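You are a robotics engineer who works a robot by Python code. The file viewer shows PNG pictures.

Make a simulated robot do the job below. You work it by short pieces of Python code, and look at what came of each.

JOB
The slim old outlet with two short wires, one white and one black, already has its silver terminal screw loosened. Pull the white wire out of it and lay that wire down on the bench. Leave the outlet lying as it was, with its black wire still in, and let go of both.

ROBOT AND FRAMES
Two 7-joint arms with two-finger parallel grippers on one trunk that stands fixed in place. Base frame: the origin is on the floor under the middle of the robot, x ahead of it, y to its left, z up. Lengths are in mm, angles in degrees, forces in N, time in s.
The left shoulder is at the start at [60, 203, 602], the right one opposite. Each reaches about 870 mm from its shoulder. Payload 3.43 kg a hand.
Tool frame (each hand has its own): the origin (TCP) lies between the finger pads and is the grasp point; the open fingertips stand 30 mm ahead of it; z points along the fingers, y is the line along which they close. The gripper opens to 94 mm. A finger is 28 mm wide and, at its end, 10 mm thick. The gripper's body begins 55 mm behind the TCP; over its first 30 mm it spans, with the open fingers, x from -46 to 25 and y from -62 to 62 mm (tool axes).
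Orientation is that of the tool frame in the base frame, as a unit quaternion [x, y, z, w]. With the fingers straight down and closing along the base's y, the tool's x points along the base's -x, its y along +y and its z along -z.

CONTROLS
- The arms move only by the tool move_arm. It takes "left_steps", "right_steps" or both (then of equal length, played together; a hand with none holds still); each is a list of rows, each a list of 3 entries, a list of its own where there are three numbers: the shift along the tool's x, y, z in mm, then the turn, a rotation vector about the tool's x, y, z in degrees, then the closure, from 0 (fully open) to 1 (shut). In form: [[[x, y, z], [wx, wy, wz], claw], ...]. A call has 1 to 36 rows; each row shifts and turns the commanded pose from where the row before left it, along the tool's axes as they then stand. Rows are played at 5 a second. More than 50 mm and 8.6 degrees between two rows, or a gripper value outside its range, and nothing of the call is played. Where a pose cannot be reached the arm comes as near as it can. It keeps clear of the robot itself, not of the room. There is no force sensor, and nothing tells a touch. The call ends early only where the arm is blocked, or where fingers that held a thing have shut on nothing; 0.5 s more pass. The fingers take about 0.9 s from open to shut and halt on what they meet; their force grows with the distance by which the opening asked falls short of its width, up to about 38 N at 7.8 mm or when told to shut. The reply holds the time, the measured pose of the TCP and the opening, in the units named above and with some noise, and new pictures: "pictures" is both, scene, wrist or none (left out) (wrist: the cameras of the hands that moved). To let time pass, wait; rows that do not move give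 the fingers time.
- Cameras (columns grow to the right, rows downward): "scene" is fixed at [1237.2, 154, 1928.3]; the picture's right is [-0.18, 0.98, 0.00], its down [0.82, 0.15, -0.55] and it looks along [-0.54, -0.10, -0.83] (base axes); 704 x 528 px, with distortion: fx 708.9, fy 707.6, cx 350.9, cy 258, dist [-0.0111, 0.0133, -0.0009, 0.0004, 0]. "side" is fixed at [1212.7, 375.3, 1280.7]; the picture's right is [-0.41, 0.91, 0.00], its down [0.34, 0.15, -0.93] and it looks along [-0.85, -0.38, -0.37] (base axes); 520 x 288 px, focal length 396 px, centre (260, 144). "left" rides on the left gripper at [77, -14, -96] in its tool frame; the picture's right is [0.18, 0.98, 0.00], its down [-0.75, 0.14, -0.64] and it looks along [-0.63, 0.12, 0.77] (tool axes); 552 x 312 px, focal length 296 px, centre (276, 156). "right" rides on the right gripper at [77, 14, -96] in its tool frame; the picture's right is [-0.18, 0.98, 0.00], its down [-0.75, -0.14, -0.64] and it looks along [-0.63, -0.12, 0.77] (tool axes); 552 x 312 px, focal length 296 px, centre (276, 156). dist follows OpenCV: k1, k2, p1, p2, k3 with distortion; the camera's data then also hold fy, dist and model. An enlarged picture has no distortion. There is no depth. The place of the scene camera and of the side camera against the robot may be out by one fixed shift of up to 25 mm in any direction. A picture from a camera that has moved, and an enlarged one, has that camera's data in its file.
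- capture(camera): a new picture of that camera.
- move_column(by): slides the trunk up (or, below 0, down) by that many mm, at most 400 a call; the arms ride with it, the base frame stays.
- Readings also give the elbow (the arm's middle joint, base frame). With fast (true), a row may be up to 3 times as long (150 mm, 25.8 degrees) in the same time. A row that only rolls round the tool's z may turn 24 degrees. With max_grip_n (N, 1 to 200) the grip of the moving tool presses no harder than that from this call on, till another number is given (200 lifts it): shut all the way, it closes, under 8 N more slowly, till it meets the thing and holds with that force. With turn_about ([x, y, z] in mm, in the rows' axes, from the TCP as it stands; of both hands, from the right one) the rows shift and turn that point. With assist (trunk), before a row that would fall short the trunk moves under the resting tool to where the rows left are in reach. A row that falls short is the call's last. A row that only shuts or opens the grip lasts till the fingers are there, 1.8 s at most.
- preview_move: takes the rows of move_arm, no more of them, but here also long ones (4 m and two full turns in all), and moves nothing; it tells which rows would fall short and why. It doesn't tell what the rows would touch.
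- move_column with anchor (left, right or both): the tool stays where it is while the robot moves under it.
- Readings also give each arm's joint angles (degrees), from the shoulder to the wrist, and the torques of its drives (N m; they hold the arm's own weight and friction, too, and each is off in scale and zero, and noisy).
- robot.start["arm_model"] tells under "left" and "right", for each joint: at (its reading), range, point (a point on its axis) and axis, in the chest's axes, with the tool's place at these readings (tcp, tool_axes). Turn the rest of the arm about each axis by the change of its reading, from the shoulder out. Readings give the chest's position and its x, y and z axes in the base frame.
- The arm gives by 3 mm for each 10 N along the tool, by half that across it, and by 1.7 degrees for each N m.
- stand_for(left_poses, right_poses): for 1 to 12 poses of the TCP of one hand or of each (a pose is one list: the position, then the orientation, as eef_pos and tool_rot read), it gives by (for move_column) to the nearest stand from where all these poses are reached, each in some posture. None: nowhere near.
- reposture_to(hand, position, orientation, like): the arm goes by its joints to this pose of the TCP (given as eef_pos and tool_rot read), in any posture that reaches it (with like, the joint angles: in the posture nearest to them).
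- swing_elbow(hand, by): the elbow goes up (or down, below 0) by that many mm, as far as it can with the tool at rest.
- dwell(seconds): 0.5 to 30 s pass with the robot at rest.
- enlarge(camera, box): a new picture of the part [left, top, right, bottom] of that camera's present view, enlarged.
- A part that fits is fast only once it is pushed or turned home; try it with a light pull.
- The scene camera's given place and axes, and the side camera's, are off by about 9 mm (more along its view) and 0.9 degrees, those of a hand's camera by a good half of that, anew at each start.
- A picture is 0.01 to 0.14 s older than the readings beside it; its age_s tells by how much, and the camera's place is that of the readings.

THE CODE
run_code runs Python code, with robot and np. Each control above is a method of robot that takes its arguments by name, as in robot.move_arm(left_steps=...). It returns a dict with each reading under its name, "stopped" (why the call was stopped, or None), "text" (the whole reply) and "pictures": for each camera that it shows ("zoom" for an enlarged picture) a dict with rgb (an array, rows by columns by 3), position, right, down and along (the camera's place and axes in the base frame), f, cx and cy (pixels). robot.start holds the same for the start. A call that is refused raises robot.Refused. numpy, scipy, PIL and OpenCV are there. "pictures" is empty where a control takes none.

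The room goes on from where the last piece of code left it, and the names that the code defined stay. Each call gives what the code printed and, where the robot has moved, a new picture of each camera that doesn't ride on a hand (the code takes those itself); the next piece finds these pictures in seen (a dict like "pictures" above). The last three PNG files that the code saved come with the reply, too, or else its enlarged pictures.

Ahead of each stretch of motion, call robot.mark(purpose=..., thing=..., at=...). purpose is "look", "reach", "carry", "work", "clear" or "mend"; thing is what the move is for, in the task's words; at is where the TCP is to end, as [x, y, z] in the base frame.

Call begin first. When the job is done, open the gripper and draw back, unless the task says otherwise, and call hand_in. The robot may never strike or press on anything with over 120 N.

Request:
begin()

```text
The code runs in /workdir/runs/start0.
t: 0.0
left_eef_pos: [423.9, 203.5, 886.0]
left_tool_rot: [0.0, 1.0, 0.0, 0.0]
left_finger_gap: 94.0
left_joint angles: [-29.7, 12.6, -6.6, 59.3, -18.8, 115.1, 16.1]
left_joint torques: [-4.76, -7.02, 2.13, -5.31, 0.04, 0.1, 0.06]
left_elbow: [156.1, 267.0, 928.4]
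right_eef_pos: [423.4, -202.1, 857.3]
right_tool_rot: [0.0, 1.0, 0.0, 0.0]
right_finger_gap: 93.9
right_joint angles: [-25.2, 9.6, -1.9, 68.4, -19.2, 109.1, 18.0]
right_joint torques: [-3.06, -7.21, 2.21, -5.52, 0.04, 0.03, 0.02]
right_elbow: [147.4, -282.3, 927.0]
trunk travel left (down, up): [-157.0, 93.0]
chest position: [1.0, -0.0, 600.5]
chest axes: [[1.0, 0.0, -0.002], [0.0, 1.0, 0.0], [0.002, 0.0, 1.0]]
at 0 s; pictures: scene, side
```

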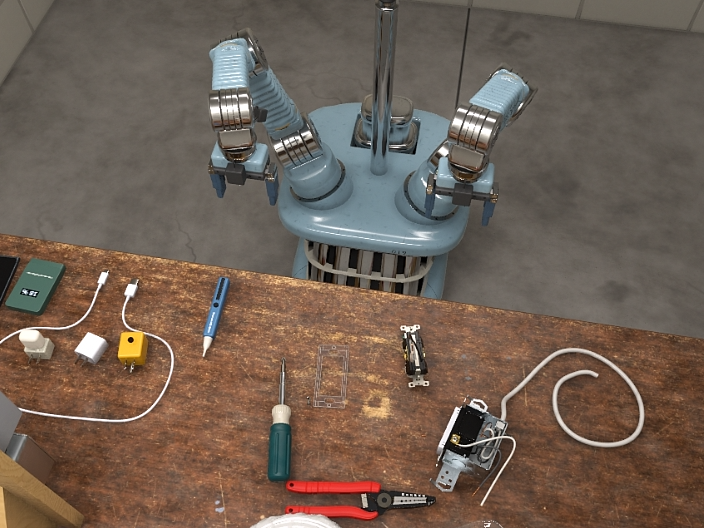

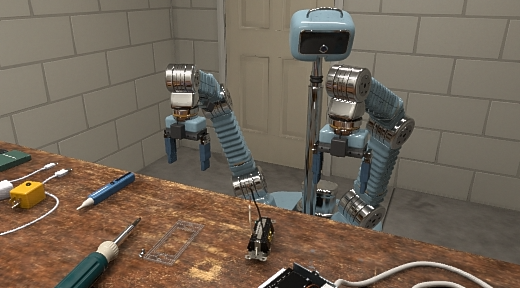

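```python
from PIL import Image
print(robot.start.keys())
print(robot.start['arm_model'])
a=robot.enlarge(camera='scene',box=[370,310,460,400]); 
b=robot.enlarge(camera='side',box=[215,180,305,270])
for n,r in (('a',a),('b',b)):
    z=r['pictures']['zoom']; print({k:v for k,v in z.items() if k!='rgb'}, z['rgb'].shape)
    Image.fromarray(z['rgb']).save(n+'.png')
```

```text
dict_keys(['stopped', 'text', 't', 'left_eef_pos', 'left_tool_rot', 'left_finger_gap', 'left_joint angles', 'left_joint torques', 'left_elbow', 'right_eef_pos', 'right_tool_rot', 'right_finger_gap', 'right_joint angles', 'right_joint torques', 'right_elbow', 'trunk travel left (down, up)', 'chest position', 'chest axes', 'pictures', 'arm_model'])
{'left': {'at': [-29.65, 12.61, -6.59, 59.26, -18.79, 115.05, 16.11], 'range': [[-129.0, 129.0], [-84.0, 118.0], [-147.0, 147.0], [2.0, 147.0], [-164.0, 164.0], [-115.0, 115.0], [-172.0, 172.0]], 'point': [[59.1, 147.3, -150.9], [58.8, 202.8, 1.2], [78.2, 226.8, 99.4], [156.1, 267.1, 326.0], [233.3, 257.0, 400.5], [420.6, 202.8, 492.3], [420.8, 202.8, 422.3]], 'axis': [[-0.0018, 0.3429, 0.9394], [0.4953, 0.8164, -0.297], [-0.1878, -0.2332, -0.9541], [0.3946, 0.8716, -0.2907], [-0.8691, 0.2514, -0.426], [0.2775, 0.9607, 0.0007], [-0.0029, 0.0001, 1.0]], 'slides': [False, False, False, False, False, False, False], 'tcp': [421.2, 202.8, 287.3], 'tool_axes': [[-1.0, 0.0001, -0.0029], [0.0001, 1.0, -0.0001], [0.0029, -0.0001, -1.0]]}, 'right': {'at': [-25.15, 9.62, -1.94, 68.37, -19.15, 109.11, 18.01], 'range': [[-129.0, 129.0], [-84.0, 118.0], [-147.0, 147.0], [2.0, 147.0], [-164.0, 164.0], [-115.0, 115.0], [-172.0, 172.0]], 'point': [[59.1, -147.3, -150.9], [58.8, -202.8, 1.2], [74.2, -230.7, 99.1], [143.2, -280.5, 326.7], [227.1, -265.8, 392.7], [420.4, -202.8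, 463.8], [420.6, -202.8, 393.8]], 'axis': [[0.0018, 0.3429, -0.9394], [-0.4256, 0.8503, 0.3095], [0.1495, -0.2713, 0.9508], [-0.3952, 0.8651, 0.309], [0.8976, 0.2922, 0.33], [-0.3093, 0.951, -0.0008], [0.003, 0.0002, -1.0]], 'slides': [False, False, False, False, False, False, False], 'tcp': [421.0, -202.8, 258.8], 'tool_axes': [[-1.0, -0.0001, -0.003], [-0.0001, 1.0, 0.0002], [0.003, 0.0002, -1.0]]}}
{'position': array([1237.2,  154. , 1928.3]), 'right': array([-0.1805,  0.9836,  0.    ]), 'down': array([ 0.8199,  0.1504, -0.5523]), 'along': array([-0.5433, -0.0997, -0.8336]), 'f': 4119.7, 'cx': -20.7, 'cy': -303.0, 'age_s': 0.102} (525, 704, 3)
{'position': array([1212.7,  375.3, 1280.7]), 'right': array([-0.4139,  0.9103,  0.    ]), 'down': array([ 0.3368,  0.1531, -0.9291]), 'along': array([-0.8457, -0.3846, -0.3699]), 'f': 1266.0, 'cx': 260.0, 'cy': -115.2, 'age_s': 0.049} (288, 520, 3)
at 0 s; pictures: a.png, b.png
```

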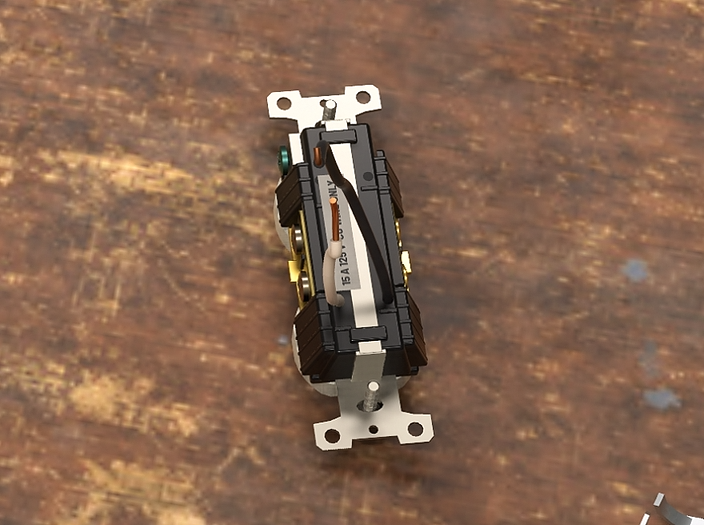

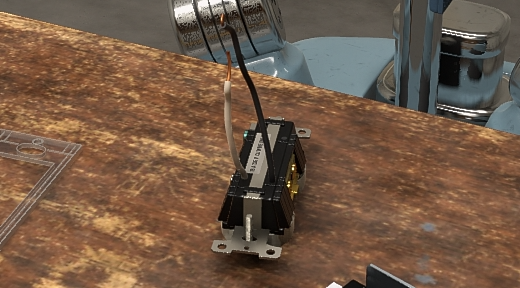

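```python
def save(p,n,s=1):
    im=Image.fromarray(p['rgb'])
    if s!=1: im=im.resize((int(im.width*s),int(im.height*s)),Image.LANCZOS)
    im.save(n+'.png')
def info(p): print({k:v for k,v in p.items() if k!='rgb'}, p['rgb'].shape)
A=a['pictures']['zoom'];B=b['pictures']['zoom']
c=robot.enlarge(camera='side',box=[225,200,295,248]); C=c['pictures']['zoom']; info(C); save(C,'c',2)
L0=robot.capture(camera='left')['pictures']['left']; info(L0); save(L0,'l',2)
R0=robot.capture(camera='right')['pictures']['right']; info(R0); save(R0,'r',2)
```

```text
{'position': array([1212.7,  375.3, 1280.7]), 'right': array([-0.4139,  0.9103,  0.    ]), 'down': array([ 0.3368,  0.1531, -0.9291]), 'along': array([-0.8457, -0.3846, -0.3699]), 'f': 2373.8, 'cx': 260.0, 'cy': -336.0, 'age_s': 0.049} (288, 520, 3)
{'position': array([348.3, 188.2, 981.5]), 'right': array([-1.838e-01,  9.829e-01,  1.000e-04]), 'down': array([0.7546, 0.141 , 0.6407]), 'along': array([ 0.6299,  0.1179, -0.7677]), 'f': 296.1, 'cx': 276.0, 'cy': 156.0, 'age_s': 0.016} (312, 552, 3)
{'position': array([ 347.6, -186.6,  954.7]), 'right': array([ 1.845e-01,  9.828e-01, -8.000e-04]), 'down': array([ 0.7536, -0.1409,  0.642 ]), 'along': array([ 0.6309, -0.119 , -0.7667]), 'f': 296.1, 'cx': 276.0, 'cy': 156.0, 'age_s': 0.041} (312, 552, 3)
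at 0 s; pictures: c.png, l.png, r.png
```

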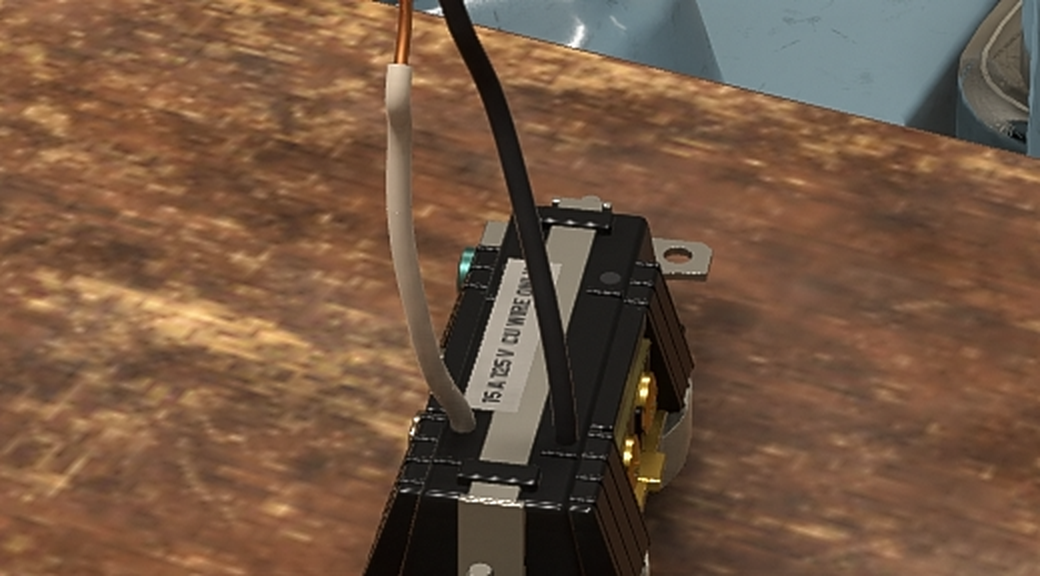

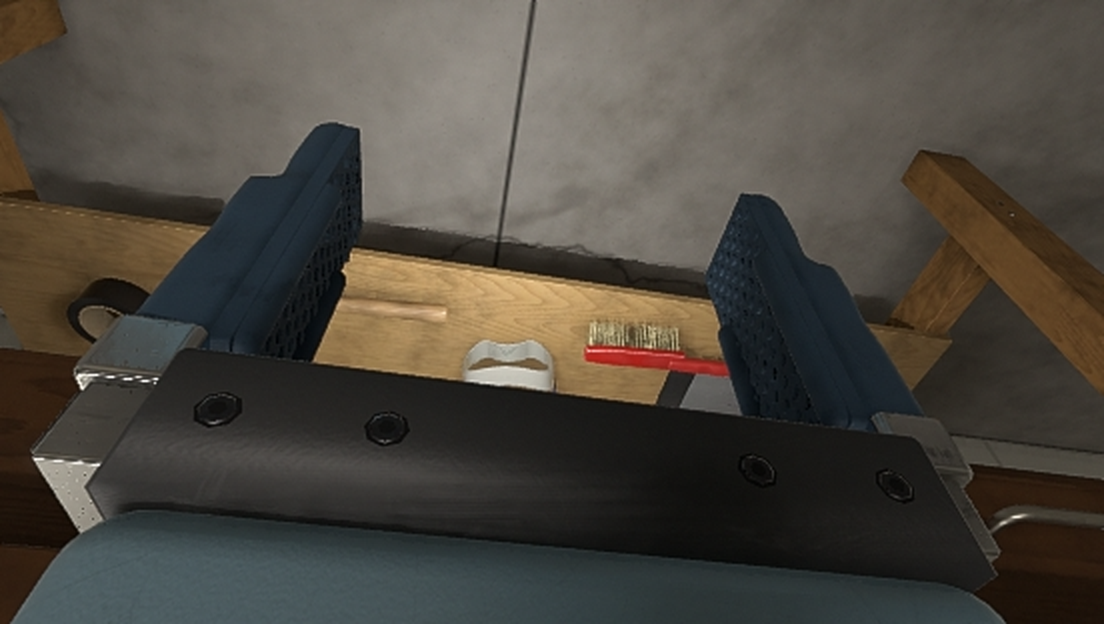

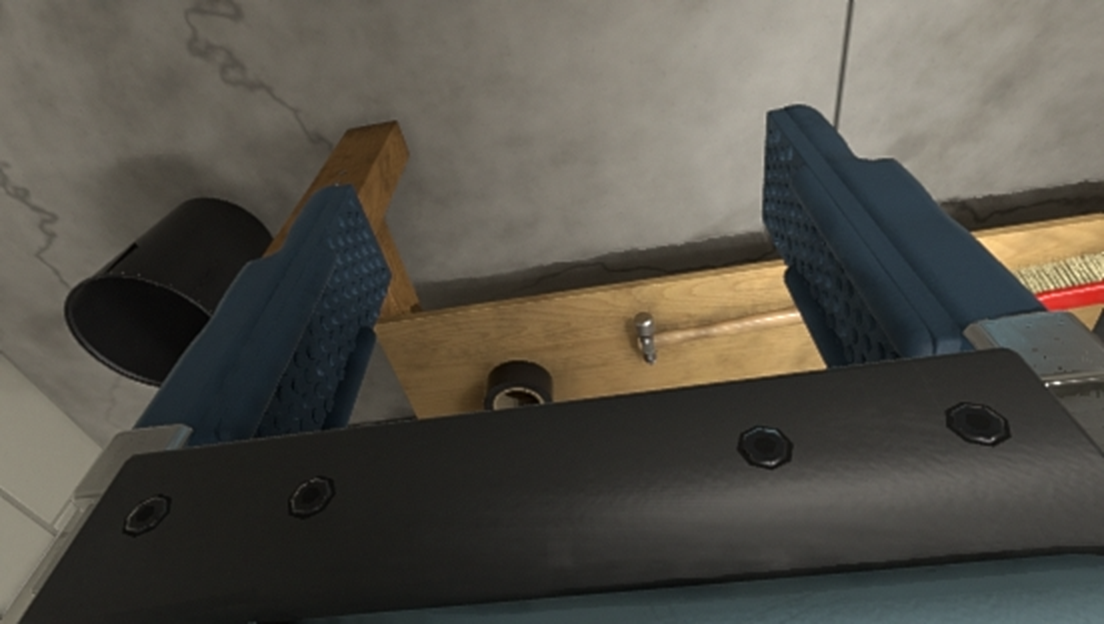

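```python
def ray(p,u,v):
    d=np.array(p['along'])+np.array(p['right'])*(u-p['cx'])/p['f']+np.array(p['down'])*(v-p['cy'])/p['f']
    return np.array(p['position'],float),d/np.linalg.norm(d)
def tri(*rs):
    M=np.zeros((3,3));b=np.zeros(3)
    for o,d in rs:
        P=np.eye(3)-np.outer(d,d);M+=P;b+=P@o
    x=np.linalg.solve(M,b)
    return x,[round(float(np.linalg.norm(np.cross(x-o,d))),1) for o,d in rs]
def proj(p,x):
    d=np.array(x)-p['position'];z=d@p['along']
    return np.array([p['cx']+p['f']*(d@p['right'])/z,p['cy']+p['f']*(d@p['down'])/z])
def onz(r,z):
    o,d=r;return o+d*(z-o[2])/d[2]
np.set_printoptions(precision=1,suppress=True)
pts={'earFL':((332,436),(221,246)),'earFR':((416,429),(270,250)),'earBR':((363,97),(304,131)),'wbase':((338,302),(246,177)),'bbase':((388,302),(273,181)),'wins':((336,243),(227,81)),'wtip':((334,200),(228,53)),'btip':((318,152),(222,15)),'screwF':((373,386),(249,215))}
for k,(p,q) in pts.items(): print(k,*tri(ray(A,*p),ray(B,*q)))
d=robot.enlarge(camera='scene',box=[395,322,440,378]); D=d['pictures']['zoom']; save(D,'d',2);info(D)
e=robot.enlarge(camera='side',box=[225,180,295,228]); E=e['pictures']['zoom']; save(E,'e',2);info(E)
f=robot.enlarge(camera='side',box=[225,218,295,266]); F=f['pictures']['zoom']; save(F,'f',2);info(F)
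```

```text
earFL [792.5 165.8 919.3] [0.9, 0.9]
earFR [786.7 187.3 919.8] [0.8, 0.8]
earBR [689.5 161.9 917.8] [0.6, 0.6]
wbase [760.9 162.7 934.9] [0.0, 0.0]
bbase [758.6 175.6 935. ] [0.1, 0.1]
wins [772.5 159.3 991.9] [0.3, 0.3]
wtip [ 766.1  157.  1002.3] [0.5, 0.5]
btip [ 761.4  151.6 1017.8] [0.2, 0.2]
screwF [781.8 174.5 931.4] [0.6, 0.6]
{'position': array([1237.2,  154. , 1928.3]), 'right': array([-0.2,  1. ,  0. ]), 'down': array([ 0.8,  0.2, -0.6]), 'along': array([-0.5, -0.1, -0.8]), 'f': 6619.7, 'cx': -270.3, 'cy': -598.9, 'age_s': 0.102} (525, 704, 3)
{'position': array([1212.7,  375.3, 1280.7]), 'right': array([-0.4,  0.9,  0. ]), 'down': array([ 0.3,  0.2, -0.9]), 'along': array([-0.8, -0.4, -0.4]), 'f': 2373.8, 'cx': 260.0, 'cy': -216.0, 'age_s': 0.049} (288, 520, 3)
{'position': array([1212.7,  375.3, 1280.7]), 'right': array([-0.4,  0.9,  0. ]), 'down': array([ 0.3,  0.2, -0.9]), 'along': array([-0.8, -0.4, -0.4]), 'f': 2373.8, 'cx': 260.0, 'cy': -444.0, 'age_s': 0.049} (288, 520, 3)
at 0 s; pictures: d.png, e.png, f.png
```

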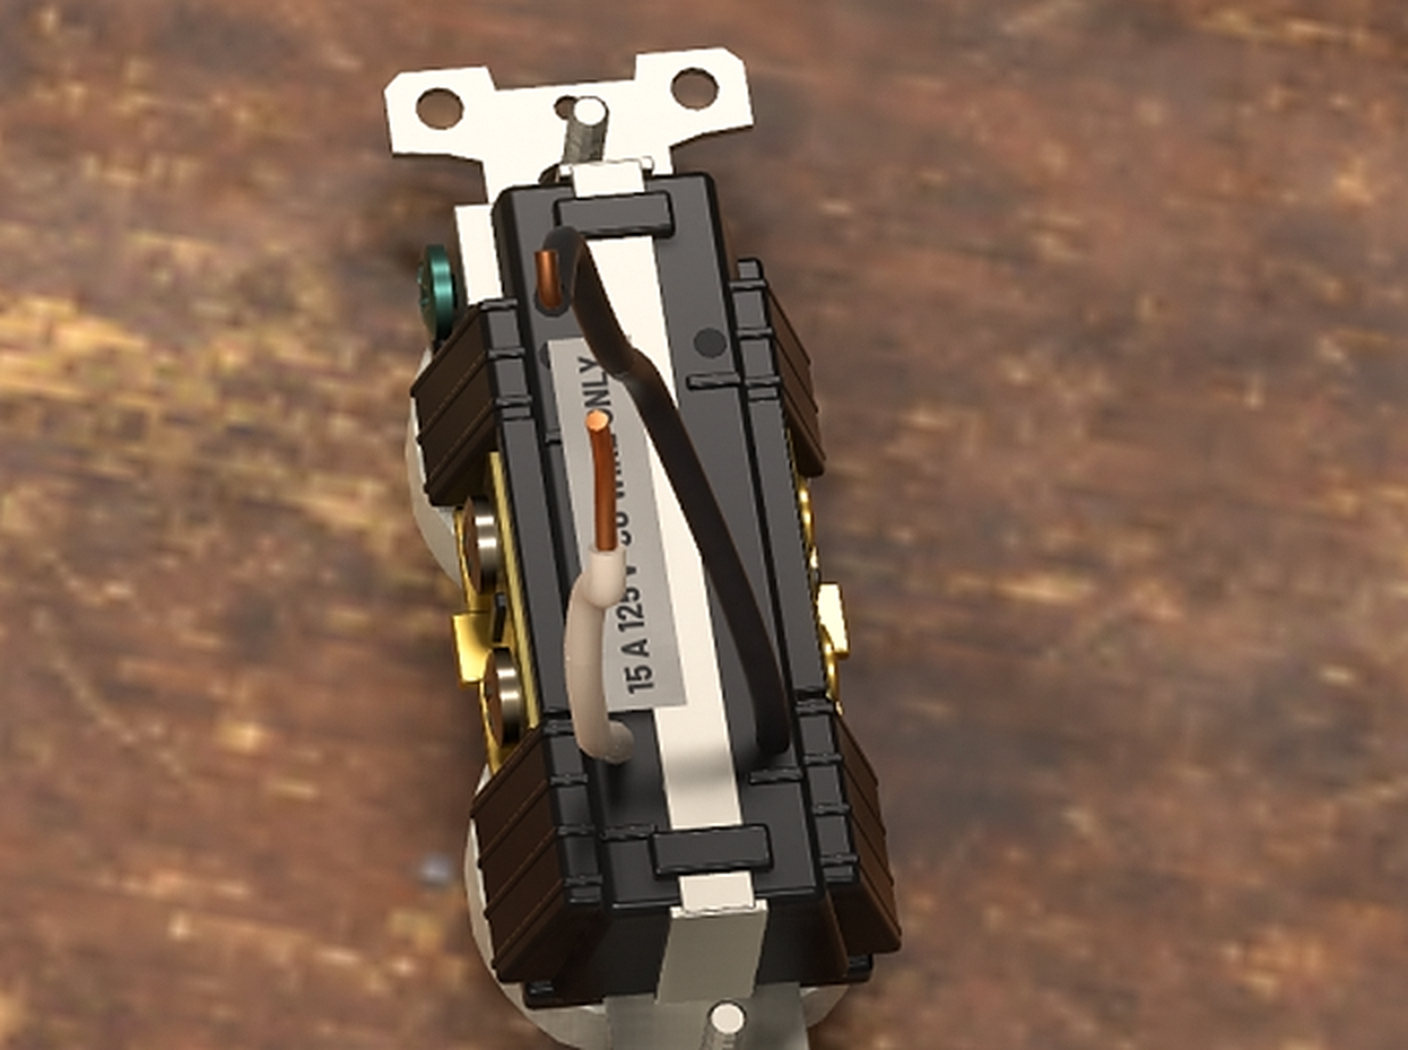

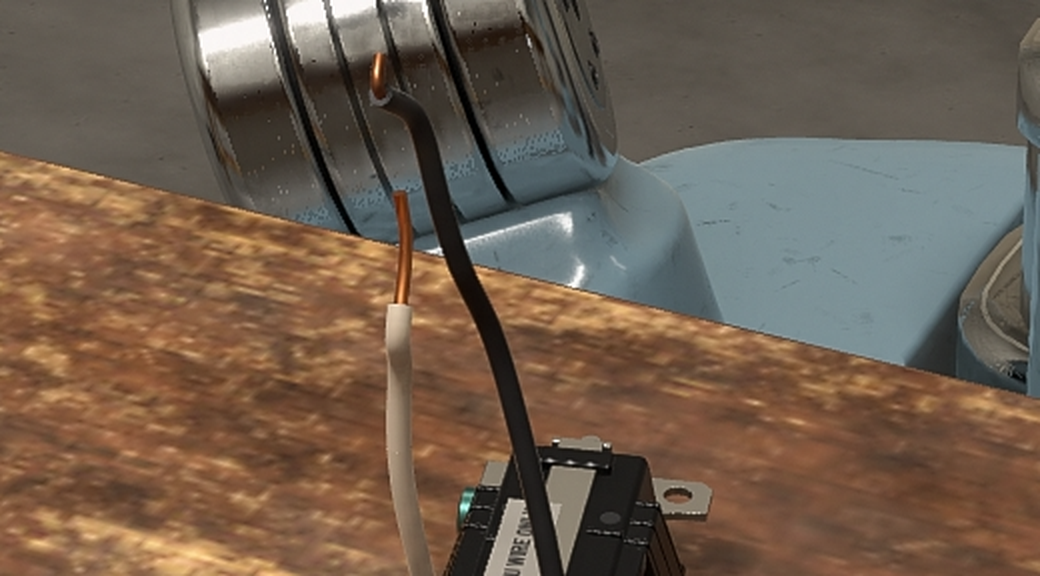

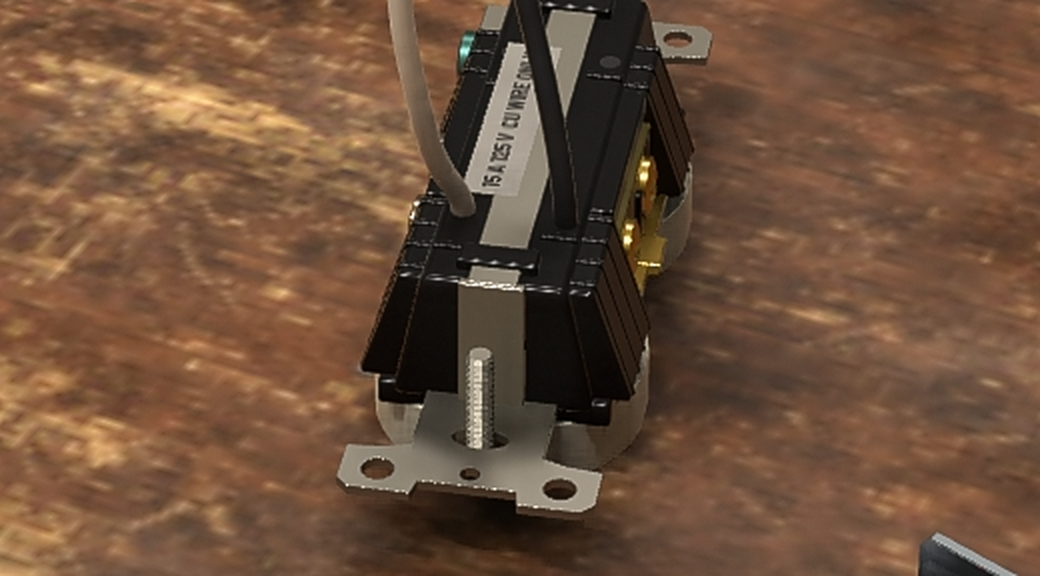

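```python
np.set_printoptions(precision=2,suppress=True)
from scipy.spatial.transform import Rotation as Rot
wD=np.array([(616,745),(598,735),(588,700),(584,660),(588,610),(600,590),(606,552),(604,480),(597,420)])/2
bD=np.array([(773,745),(760,680),(735,600),(700,500),(665,420),(635,365),(605,330),(580,275),(565,240),(552,295),(546,255)])/2
# side pixel in E coordinates (C is E shifted by 240 px at 2x)
wE=np.array([(463,668),(450,640),(428,600),(412,550),(402,490),(399,420),(398,350),(400,306),(405,250),(400,192)])/2
bE=np.array([(566,682),(558,620),(543,550),(525,470),(505,390),(485,320),(460,270),(440,210),(425,140),(405,105),(381,98),(380,55)])/2
def dens(P,n=60):
    return np.vstack([P[i]+(P[i+1]-P[i])*t for i in range(len(P)-1) for t in np.linspace(0,1,n)])
def trace(PD,PE):
    out=[]
    dd=dens(PD)
    for q in PE:
        r2=ray(E,*q); c=[]
        for p in dd:
            r1=ray(D,*p); n=np.cross(r1[1],r2[1]); c.append((r1[0]-r2[0])@n/np.linalg.norm(n))
        c=np.array(c); i=np.argmin(abs(c))
        x,e=tri(ray(D,*dd[i]),r2); out.append(x); print(q*2,dd[i]*2,x,e)
    return np.array(out)
W=trace(wD,wE);print();K=trace(bD,bE)
S=robot.start['pictures']['scene'];SD=robot.start['pictures']['side']
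for p in [(20,237),(290,279),(440,299),(700,337)]: print(onz(ray(S,*p),908))
g=robot.enlarge(camera='scene',box=[400,150,520,240])['pictures']['zoom'];save(g,'g',1.5)
h=robot.enlarge(camera='scene',box=[185,130,305,220])['pictures']['zoom'];save(h,'h',1.5)
i_=robot.enlarge(camera='side',box=[150,100,390,215])['pictures']['zoom'];save(i_,'i',2.5)
```

```text
[463. 668.] [598. 735.] [759.16 161.34 932.83] [0.1, 0.1]
[450. 640.] [598. 735.] [762.18 161.17 938.89] [0.3, 0.3]
[428. 600.] [598. 735.] [766.65 160.79 947.56] [0.7, 0.7]
[412. 550.] [598. 735.] [771.34 160.81 957.53] [0.6, 0.6]
[402. 490.] [601.36 736.86] [776.52 161.47 968.96] [0.0, 0.0]
[399. 420.] [584.95 648.14] [772.37 159.12 975.68] [0.0, 0.0]
[398. 350.] [595.32 597.8 ] [772.76 159.28 985.59] [0.0, 0.0]
[400. 306.] [604.27 562.95] [772.61 159.54 991.57] [0.0, 0.0]
[405. 250.] [604.31 490.98] [769.29 158.67 997.21] [0.0, 0.0]
[400. 192.] [599.02 437.29] [ 768.37  157.63 1004.31] [0.0, 0.0]

[566. 682.] [773. 745.] [758.4  175.38 934.43] [0.4, 0.4]
[558. 620.] [766.61 713.05] [760.09 174.6  944.18] [0.0, 0.0]
[543. 550.] [755.34 665.08] [760.98 172.96 954.37] [0.0, 0.0]
[525. 470.] [548.85 273.98] [719.5  151.73 936.15] [0.0, 0.0]
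[505. 390.] [712.46 535.59] [760.73 167.76 975.53] [0.0, 0.0]
[485. 320.] [699.41 498.64] [763.03 166.18 986.12] [0.0, 0.0]
[460. 270.] [718.98 554.24] [774.1  168.13 999.3 ] [0.0, 0.0]
[440. 210.] [715.42 544.07] [ 778.28  167.59 1009.3 ] [0.0, 0.0]
[425. 140.] [678.05 449.83] [ 773.96  163.67 1015.4 ] [0.0, 0.0]
[405. 105.] [709.49 527.12] [ 785.43  166.72 1026.24] [0.0, 0.0]
[381.  98.] [757.03 670.51] [ 801.25  171.55 1035.88] [0.0, 0.0]
[380.  55.] [727.88 579.66] [ 795.12  168.46 1037.55] [0.0, 0.0]
[ 633.77 -549.24  908.  ]
[632.79 -61.77 908.  ]
[625.91 192.46 908.  ]
[620.77 611.56 908.  ]
at 0 s; pictures: g.png, h.png, i.png
```

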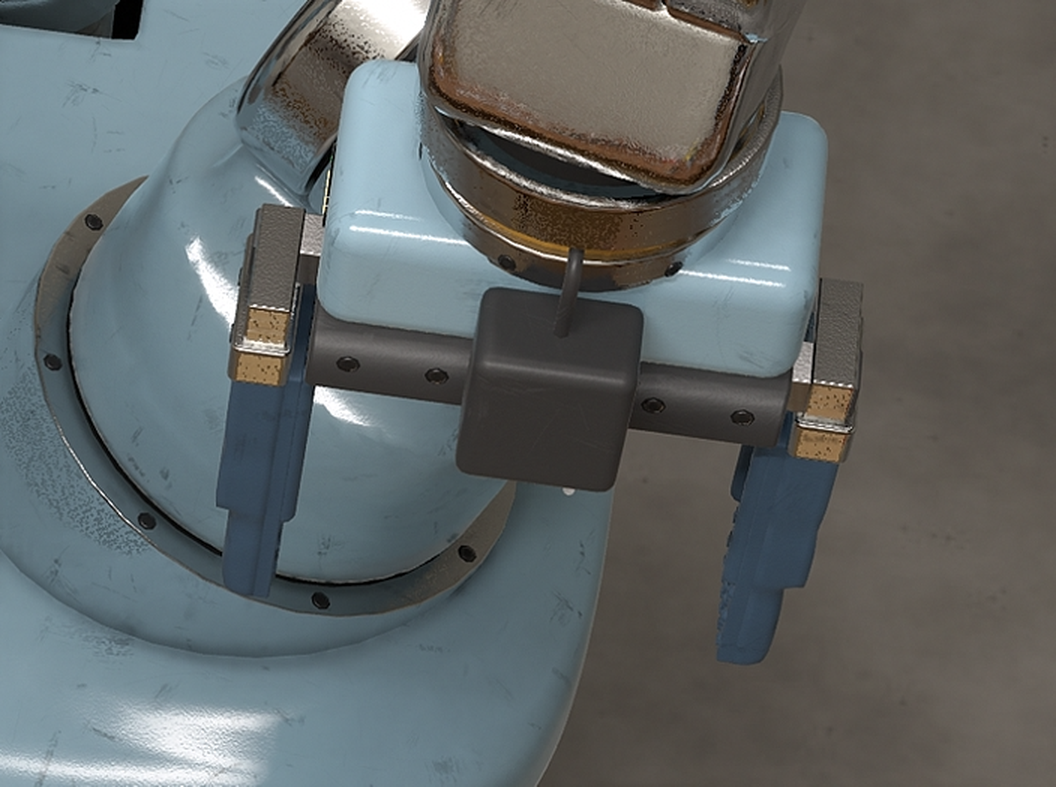

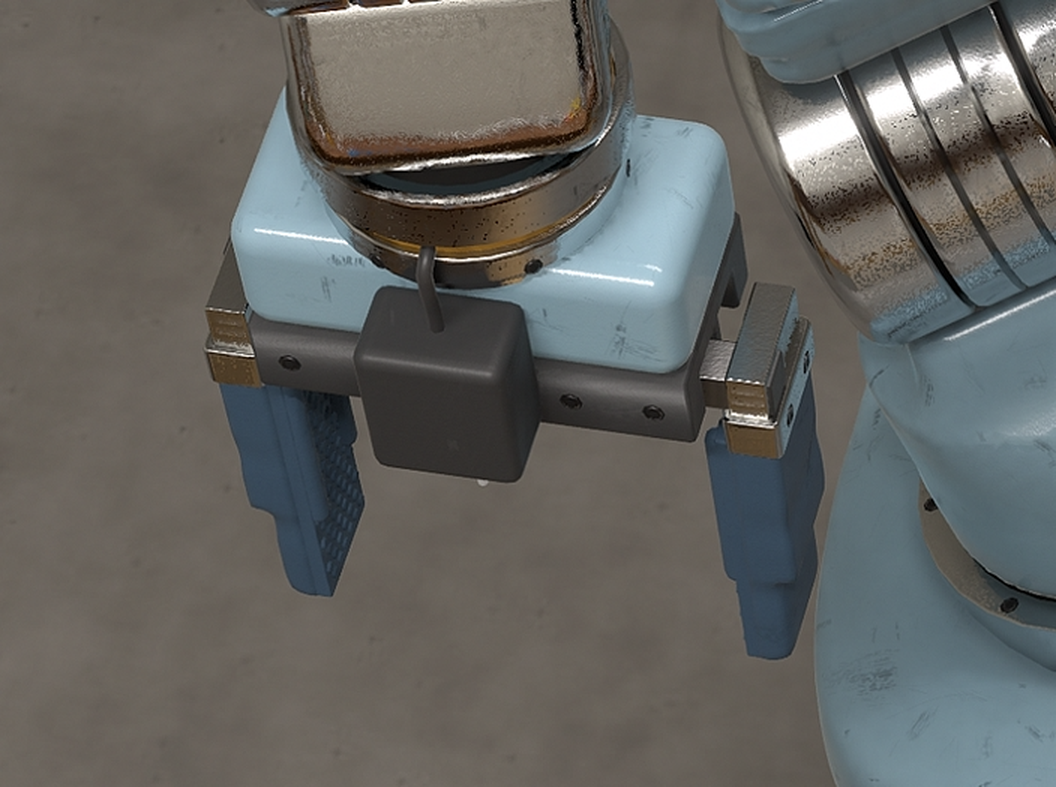

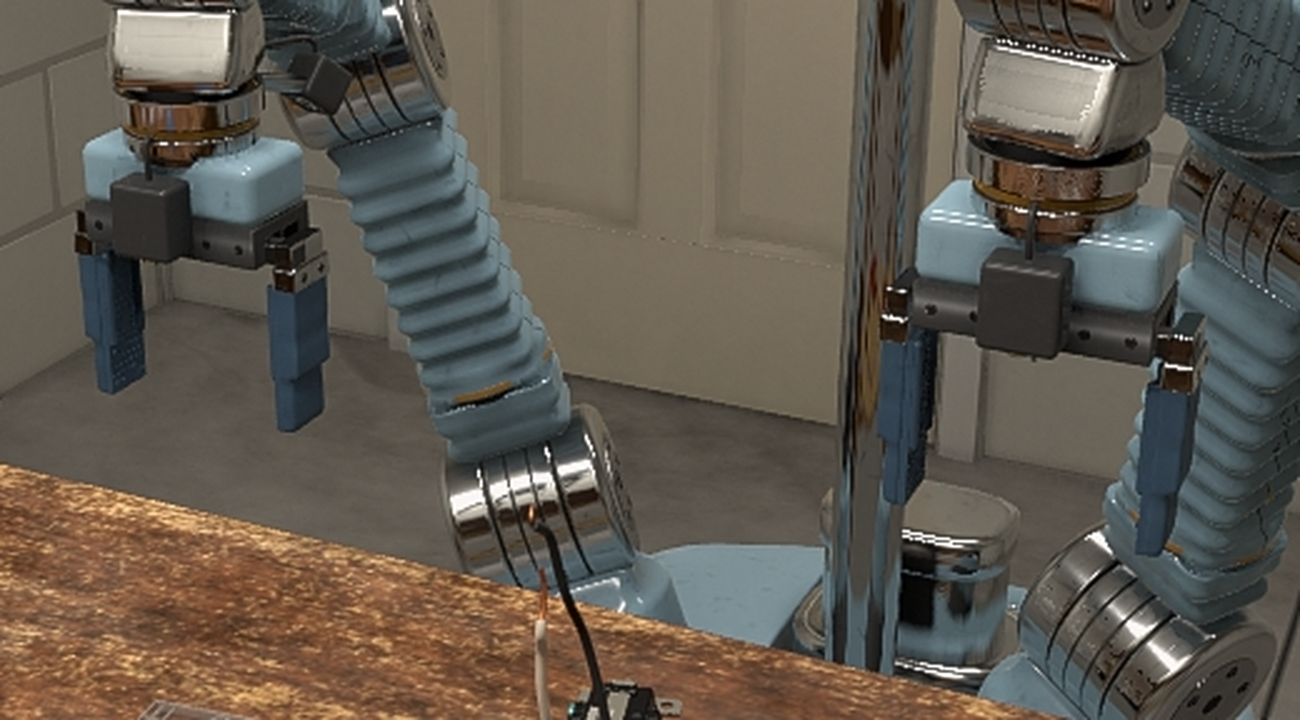

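```python
for nm,(pic,p,q,true) in {'L-':(g,(245,595),(895,503),(423.9+12,203.5-52,856)),'L+':(g,(739,662),(1149,555),(423.9+12,203.5+52,856)),'R-':(h,(313,595),(106,392),(423.4+12,-202.1-52,827.3)),'R+':(h,(768,658),(287,431),(423.4+12,-202.1+52,827.3))}.items():
    x,e=tri(ray(pic,p[0]/1.5,p[1]/1.5),ray(i_,q[0]/2.5,q[1]/2.5)); print(nm,x,e,np.array(true)-x, proj(pic,true)*1.5-p, proj(i_,true)*2.5-q)
for p,q in [((700,520),(505,390)),((635,365),(480,305)),((620,365),(460,270)),((565,240),(405,105)),((552,297),(381,98)),((546,255),(380,55)),((600,595),(398,345)),((606,552),(400,306)),((597,420),(400,192)),((616,748),(463,668)),((773,745),(566,682))]:
    print(tri(ray(D,p[0]/2,p[1]/2),ray(E,q[0]/2,q[1]/2)))
for p,q in [((693,88),(678,38)),((727,1018),(480,354)),((764,901),(524,286)),((672,909),(459,281)),((900,948),(633,397)),((495,980),(362,368)),((822,470),(683,192))]:
    print(tri(ray(D,p[0]/2,p[1]/2),ray(F,q[0]/2,q[1]/2)))
j=robot.enlarge(camera='scene',box=[260,320,460,470])['pictures']['zoom'];save(j,'j',1.5)
k=robot.enlarge(camera='side',box=[110,195,280,288])['pictures']['zoom'];save(k,'k',2)
```

```text
L- [424.31 153.68 859.27] [2.2, 2.2] [11.59 -2.18 -3.27] [-8.31 46.1 ] [-18.81  18.98]
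L+ [421.83 259.93 857.42] [2.2, 2.2] [14.07 -4.43 -1.42] [-16.99  50.13] [-23.89  17.58]
R- [ 430.23 -251.76  836.24] [3.1, 3.1] [ 5.17 -2.34 -8.94] [ 0.77 32.74] [-14.74  21.71]
R+ [ 428.28 -147.39  834.68] [2.9, 2.9] [ 7.12 -2.71 -7.38] [-5.51 35.98] [-17.86  20.87]
(array([758.76, 166.72, 974.12]), [0.1, 0.1])
(array([749.02, 159.39, 979.16]), [0.4, 0.4])
(array([752.51, 158.25, 985.65]), [0.3, 0.3])
(array([ 754.36,  152.24, 1008.13]), [0.6, 0.6])
(array([ 761.43,  152.17, 1012.38]), [0.3, 0.3])
(array([ 760.41,  151.39, 1017.41]), [0.1, 0.1])
(array([772.98, 159.52, 986.5 ]), [0.1, 0.1])
(array([771.61, 159.34, 991.1 ]), [0.3, 0.3])
(array([ 766.66,  157.07, 1003.41]), [0.3, 0.3])
(array([761.17, 162.66, 934.64]), [0.5, 0.5])
(array([758.4 , 175.38, 934.43]), [0.4, 0.4])
(array([689.82, 161.52, 917.63]), [0.1, 0.1])
(array([781.66, 174.66, 930.84]), [0.7, 0.7])
(array([772.81, 176.31, 935.26]), [0.5, 0.5])
(array([775.07, 168.87, 935.35]), [0.7, 0.7])
(array([767.22, 188.35, 918.87]), [0.4, 0.4])
(array([776.35, 155.83, 919.37]), [0.4, 0.4])
(array([724.5 , 176.84, 918.47]), [0.1, 0.1])
at 0 s; pictures: j.png, k.png
```

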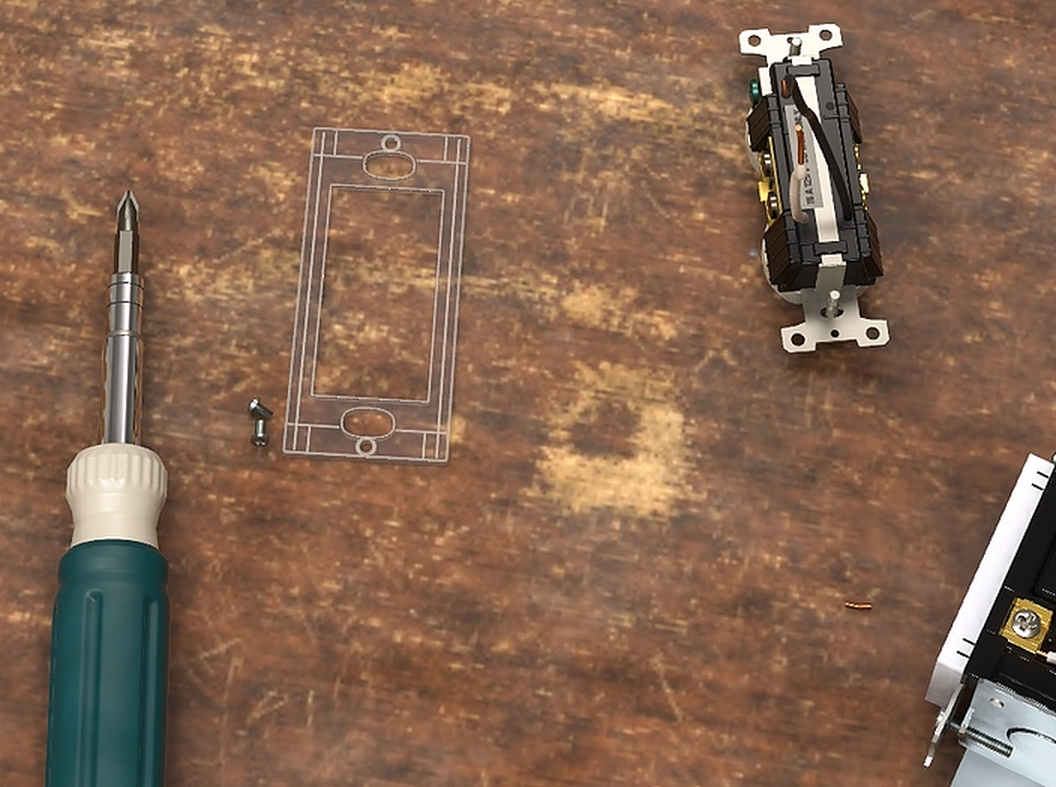

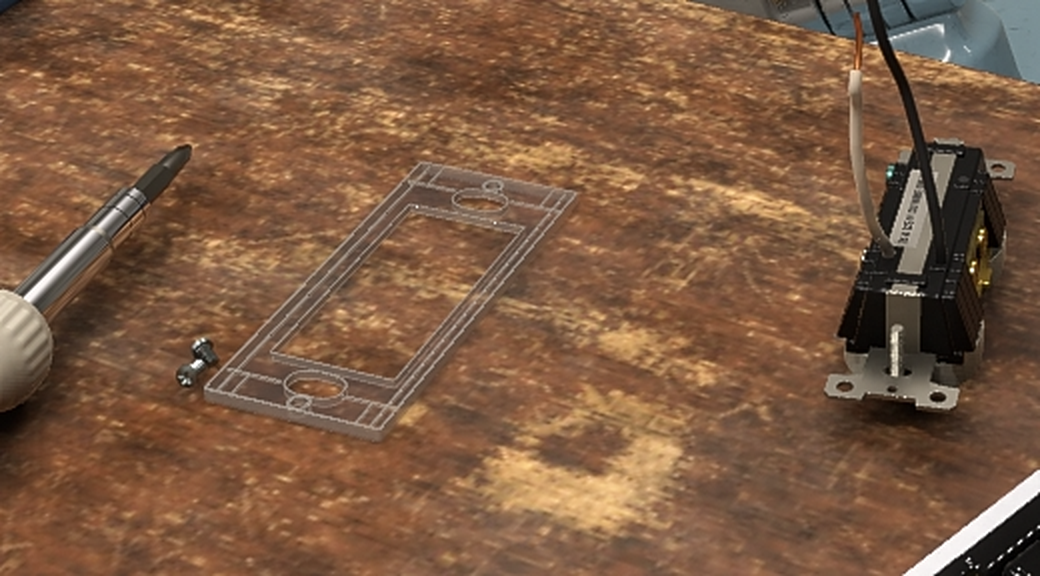

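```python
for p,q in [((313,128),(419,163)),((469,136),(577,192)),((284,452),(205,391)),((447,460),(381,431)),((129,192),(190,147)),((260,438),(187,376))]:
    print(tri(ray(j,p[0]/1.5,p[1]/1.5),ray(k,q[0]/2,q[1]/2)))
from scipy.optimize import least_squares
AM=robot.start['arm_model']
def fk(h,q,chest=np.array([2.5,0,692.5])):
    m=AM[h];R=np.eye(3);t=np.zeros(3);P=[]
    for i in range(7):
        p=np.array(m['point'][i]);a=np.array(m['axis'][i]);a=a/np.linalg.norm(a)
        P.append(R@p+t+chest)
        Ri=Rot.from_rotvec(a*np.radians(q[i]-m['at'][i])).as_matrix()
        t=R@(p-Ri@p)+t;R=R@Ri
    return R@np.array(m['tcp'])+t+chest,R@np.array(m['tool_axes']).T,P
def ori(head,pitch,roll=0):
    # roll 0: camera on top
    h,p=np.radians([head,pitch])
    z=np.array([np.cos(h)*np.cos(p),np.sin(h)*np.cos(p),-np.sin(p)])
    x=np.array([np.cos(h)*np.sin(p),np.sin(h)*np.sin(p),np.cos(p)])
    return np.c_[x,np.cross(z,x),z]@Rot.from_euler('z',roll,degrees=True).as_matrix()
def ik(h,pos,R,q0,w=0.01):
    rg=np.array(AM[h]['range']);q0=np.clip(q0,rg[:,0]+1,rg[:,1]-1)
    def f(q):
        p,Rq,_=fk(h,q);return np.r_[p-pos,200*Rot.from_matrix(Rq@R.T).as_rotvec(),w*(q-q0)]
    s=least_squares(f,q0,bounds=(rg[:,0],rg[:,1]));return s.x,np.linalg.norm(s.fun[:6])
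def pose(p,R): return [float(v) for v in list(p)+list(Rot.from_matrix(R).as_quat())]
qL=np.array(AM['left']['at']);qR=np.array(AM['right']['at'])
for e in (2,8,14,20,30,60,100,130,147):
    q=qR.copy();q[3]=e;P=fk('right',q)[2];print(e,np.linalg.norm(P[5]-P[1]))
for hd in (35,45,50,55):
    R=ori(hd,6,10);p=np.array([776,156,950])-25*R[:,2]
    for s in (1,-1):
        q0=qR.copy();q0[6]=150*s;q0[5]=40
        q,e=ik('right',p,R,q0);print(hd,q.round(),round(e,1),fk('right',q)[2][3])
    print(robot.stand_for(right_poses=[pose(p,R),pose(p+[0,0,20],R)])['text'])
```

```text
(array([747.21,  12.24, 912.89]), [0.1, 0.1])
(array([741.14,  59.42, 912.66]), [0.1, 0.1])
(array([851.19,  25.18, 913.97]), [0.6, 0.6])
(array([845.03,  71.65, 913.33]), [0.8, 0.8])
(array([784.03, -35.04, 926.64]), [0.3, 0.3])
(array([848.3 ,  17.41, 913.86]), [0.6, 0.6])
2 661.1257325702529
8 663.4413713869659
14 663.9414194807758
20 662.6244997947896
30 656.4040389790308
60 608.1985614014455
100 480.58751129676614
130 345.9348152370765
147 258.7127218578999
35 [-29.  52.   3.  44.  -1.  11. 172.] 0.0 [ 315.63 -129.04  915.02]
35 [ -25.   53.   14.   44.  -26.   12. -171.] 0.0 [ 323.04 -139.45  909.55]
by: None
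45 [-20.  57.  23.  36.   2.  21. 152.] 0.0 [ 342.95 -147.94  885.47]
45 [  -7.   71.   89.   39.  -90.   34. -172.] 4.4 [ 378.98 -166.95  823.74]
by: None
50 [-19.  61.  27.  26.   7.  30. 144.] 0.0 [ 353.67 -137.63  865.12]
50 [  -5.   72.   92.   43.  -90.   34. -172.] 18.3 [ 383.27 -179.13  815.74]
by: None
55 [-21.  67.  27.  13.  11.  41. 139.] 4.5 [ 362.01 -113.73  837.75]
55 [  -3.   73.   94.   46.  -90.   34. -172.] 32.8 [ 386.38 -188.22  808.72]
by: None
at 0 s; pictures: scene, side
```

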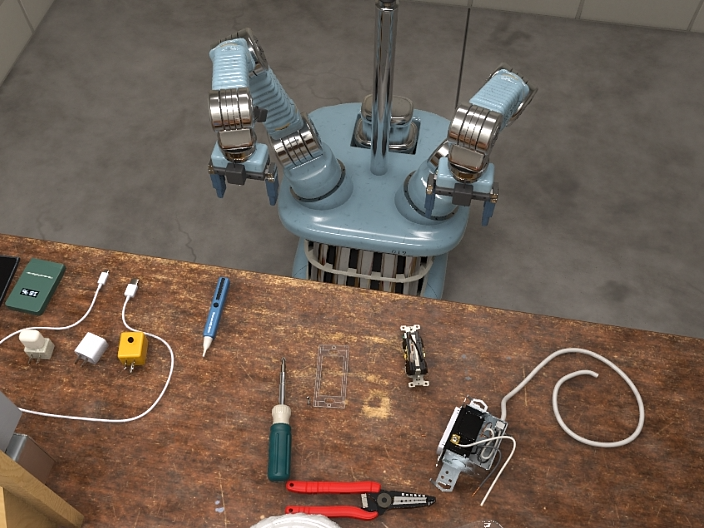

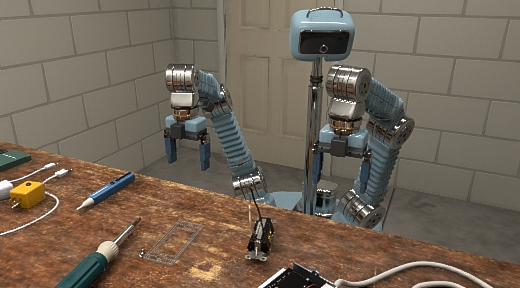

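```python
import time
t0=time.time()
for hd,pi,ro,pt in [(27,0,0,(776,156,950)),(27,6,-30,(776,156,950)),(45,6,-20,(776,156,950)),(45,6,180,(776,156,950)),(45,6,0,(756,146,950)),(45,6,0,(736,136,950)),(45,6,0,(700,120,950)),(45,6,-90,(700,120,950))]:
    R=ori(hd,pi,ro);p=np.array(pt)-25*R[:,2]
    print('R',hd,pi,ro,pt,round(np.linalg.norm(p-205*R[:,2]-[61,-203,694])),robot.stand_for(right_poses=[pose(p,R)])['text'])
for hd,pi,ro,pt in [(14,35,180,(745,160,920)),(14,35,0,(745,160,920)),(14,45,180,(745,160,920)),(-45,35,180,(745,160,940)),(-45,30,0,(745,160,940)),(-45,0,0,(782,156,990)),(-35,0,0,(782,156,990))]:
    R=ori(hd,pi,ro);p=np.array(pt)-30*R[:,2]
    print('L',hd,pi,ro,pt,round(np.linalg.norm(p-205*R[:,2]-[61,203,694])),robot.stand_for(left_poses=[pose(p,R)])['text'])
print(time.time()-t0)
```

```text
R 27 0 0 (776, 156, 950) 625 by: None
R 27 6 -30 (776, 156, 950) 636 by: None
R 45 6 -20 (776, 156, 950) 651 by: None
R 45 6 180 (776, 156, 950) 651 by: None
R 45 6 0 (756, 146, 950) 631 by: None
R 45 6 0 (736, 136, 950) 611 by: None
R 45 6 0 (700, 120, 950) 576 by: 0.0
R 45 6 -90 (700, 120, 950) 576 by: 0.0
L 14 35 180 (745, 160, 920) 621 by: None
L 14 35 0 (745, 160, 920) 621 by: None
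L 14 45 180 (745, 160, 920) 659 by: None
L -45 35 180 (745, 160, 940) 674 by: None
L -45 30 0 (745, 160, 940) 659 by: None
L -45 0 0 (782, 156, 990) 640 by: None
L -35 0 0 (782, 156, 990) 612 by: None
1.5412821769714355
at 0 s; pictures: scene, side
```

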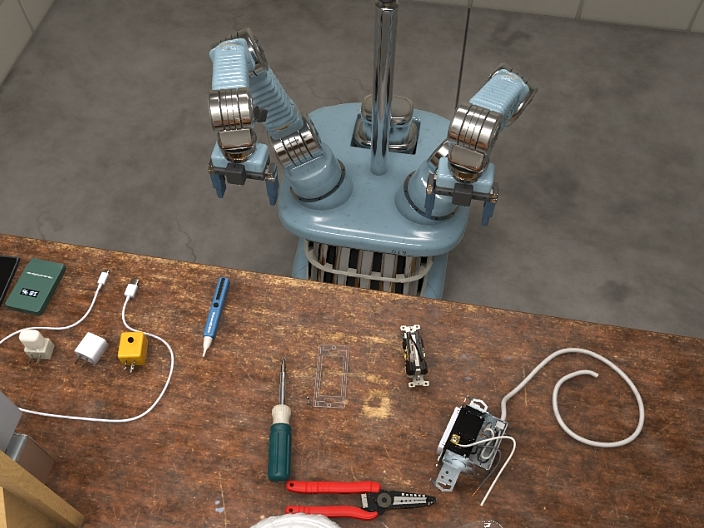

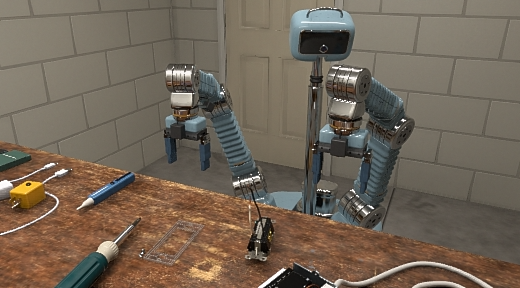

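```python
for x in range(700,760,6):
    R=ori(45,6,0);p=np.array([x,130,950])-25*R[:,2]
    print(x,round(np.linalg.norm(p-205*R[:,2]-[61,-203,601])),round(np.linalg.norm(p-205*R[:,2]-[61,-203,694])),robot.stand_for(right_poses=[pose(p,R)])['text'])
def cur(r,h): return np.array(r[h+'_eef_pos'],float),Rot.from_quat(r[h+'_tool_rot']).as_matrix()
def rows_from(P0,path):
    p,R=P0;rows=[]
    for p1,R1,c in path:
        rows.append([[float(v) for v in R.T@(p1-p)],[float(v) for v in Rot.from_matrix(R.T@R1).as_rotvec(degrees=True)],float(c)]);p,R=p1,R1
    return rows
st=robot.start
R=ori(45,6,10);p=np.array([776,156,950])-25*R[:,2]
for s in (1,-1):
    path=[(np.array([520,-150,950]),ori(10,50,s*120),0),(np.array([620,-20,1000]),ori(30,20,s*60),0),(p,R,0)]
    print(robot.preview_move(right_steps=rows_from(cur(st,'right'),path))['text'])
R=ori(14,38,180);p=np.array([745,160,920])-30*R[:,2]
print(robot.preview_move(left_steps=rows_from(cur(st,'left'),[(p,R,0)]))['text'])
```

```text
700 629 579 by: 0.0
706 634 584 by: None
712 639 589 by: None
718 643 594 by: None
724 648 599 by: None
730 653 604 by: None
736 657 609 by: None
742 662 614 by: None
748 667 619 by: None
754 671 624 by: None
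right hand would fall short: row 3 (row 3: joint 7 at its end (1 is at the shoulder); short by 58.0 mm and 15.0 degrees; no clear posture reaches the last pose from here; with assist the robot looks for a place from which the rows are in reach)
right hand would fall short: row 3 (row 3: the arm is stretched; short by 84.0 mm and 27.0 degrees; no clear posture reaches the last pose from here; with assist the robot looks for a place from which the rows are in reach)
left hand would fall short: row 1 (row 1: the arm is stretched; short by 99.0 mm and 17.0 degrees; the last pose is in reach with the trunk moved by 50.0 mm; with assist the robot looks for a place from which the rows are in reach)
at 0 s; pictures: scene, side
```

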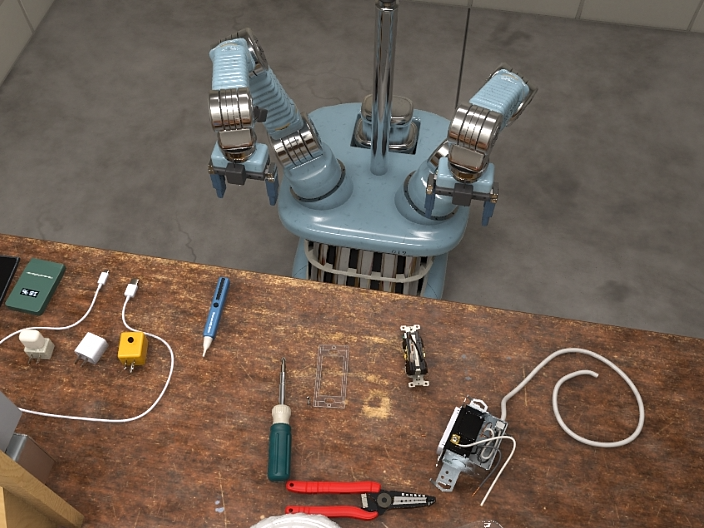

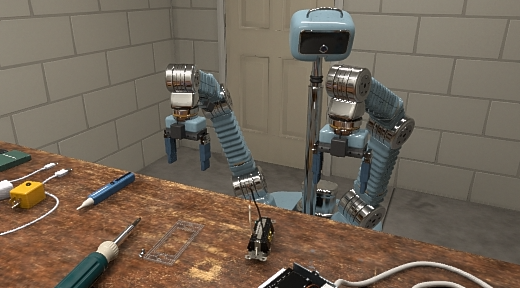

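```python
robot.mark(purpose='reach',thing='slim old outlet',at=[424,203,979])
st=robot.move_column(by=93);print(st['text'])
```

```text
t: 1.7
left_eef_pos: [425.0, 202.3, 978.6]
left_tool_rot: [0.0, 1.0, 0.0, -0.001]
left_finger_gap: 94.0
left_joint angles: [-29.8, 12.6, -6.7, 59.4, -18.7, 115.0, 16.2]
left_joint torques: [-5.23, -6.6, 2.2, -5.51, 0.02, 0.19, 0.03]
left_elbow: [156.9, 267.6, 1022.6]
right_eef_pos: [425.2, -201.9, 949.9]
right_tool_rot: [0.0, 1.0, 0.0, 0.0]
right_finger_gap: 93.9
right_joint angles: [-25.1, 9.6, -2.0, 68.5, -19.1, 109.0, 17.9]
right_joint torques: [-3.5, -6.94, 2.33, -5.91, 0.03, 0.11, 0.03]
right_elbow: [143.1, -281.8, 1020.8]
trunk travel left (down, up): [-250.0, 0.0]
chest position: [1.5, 0.0, 694.9]
chest axes: [[1.0, 0.0, -0.002], [0.0, 1.0, 0.0], [0.002, 0.0, 1.0]]
at 2 s; pictures: scene, side
```

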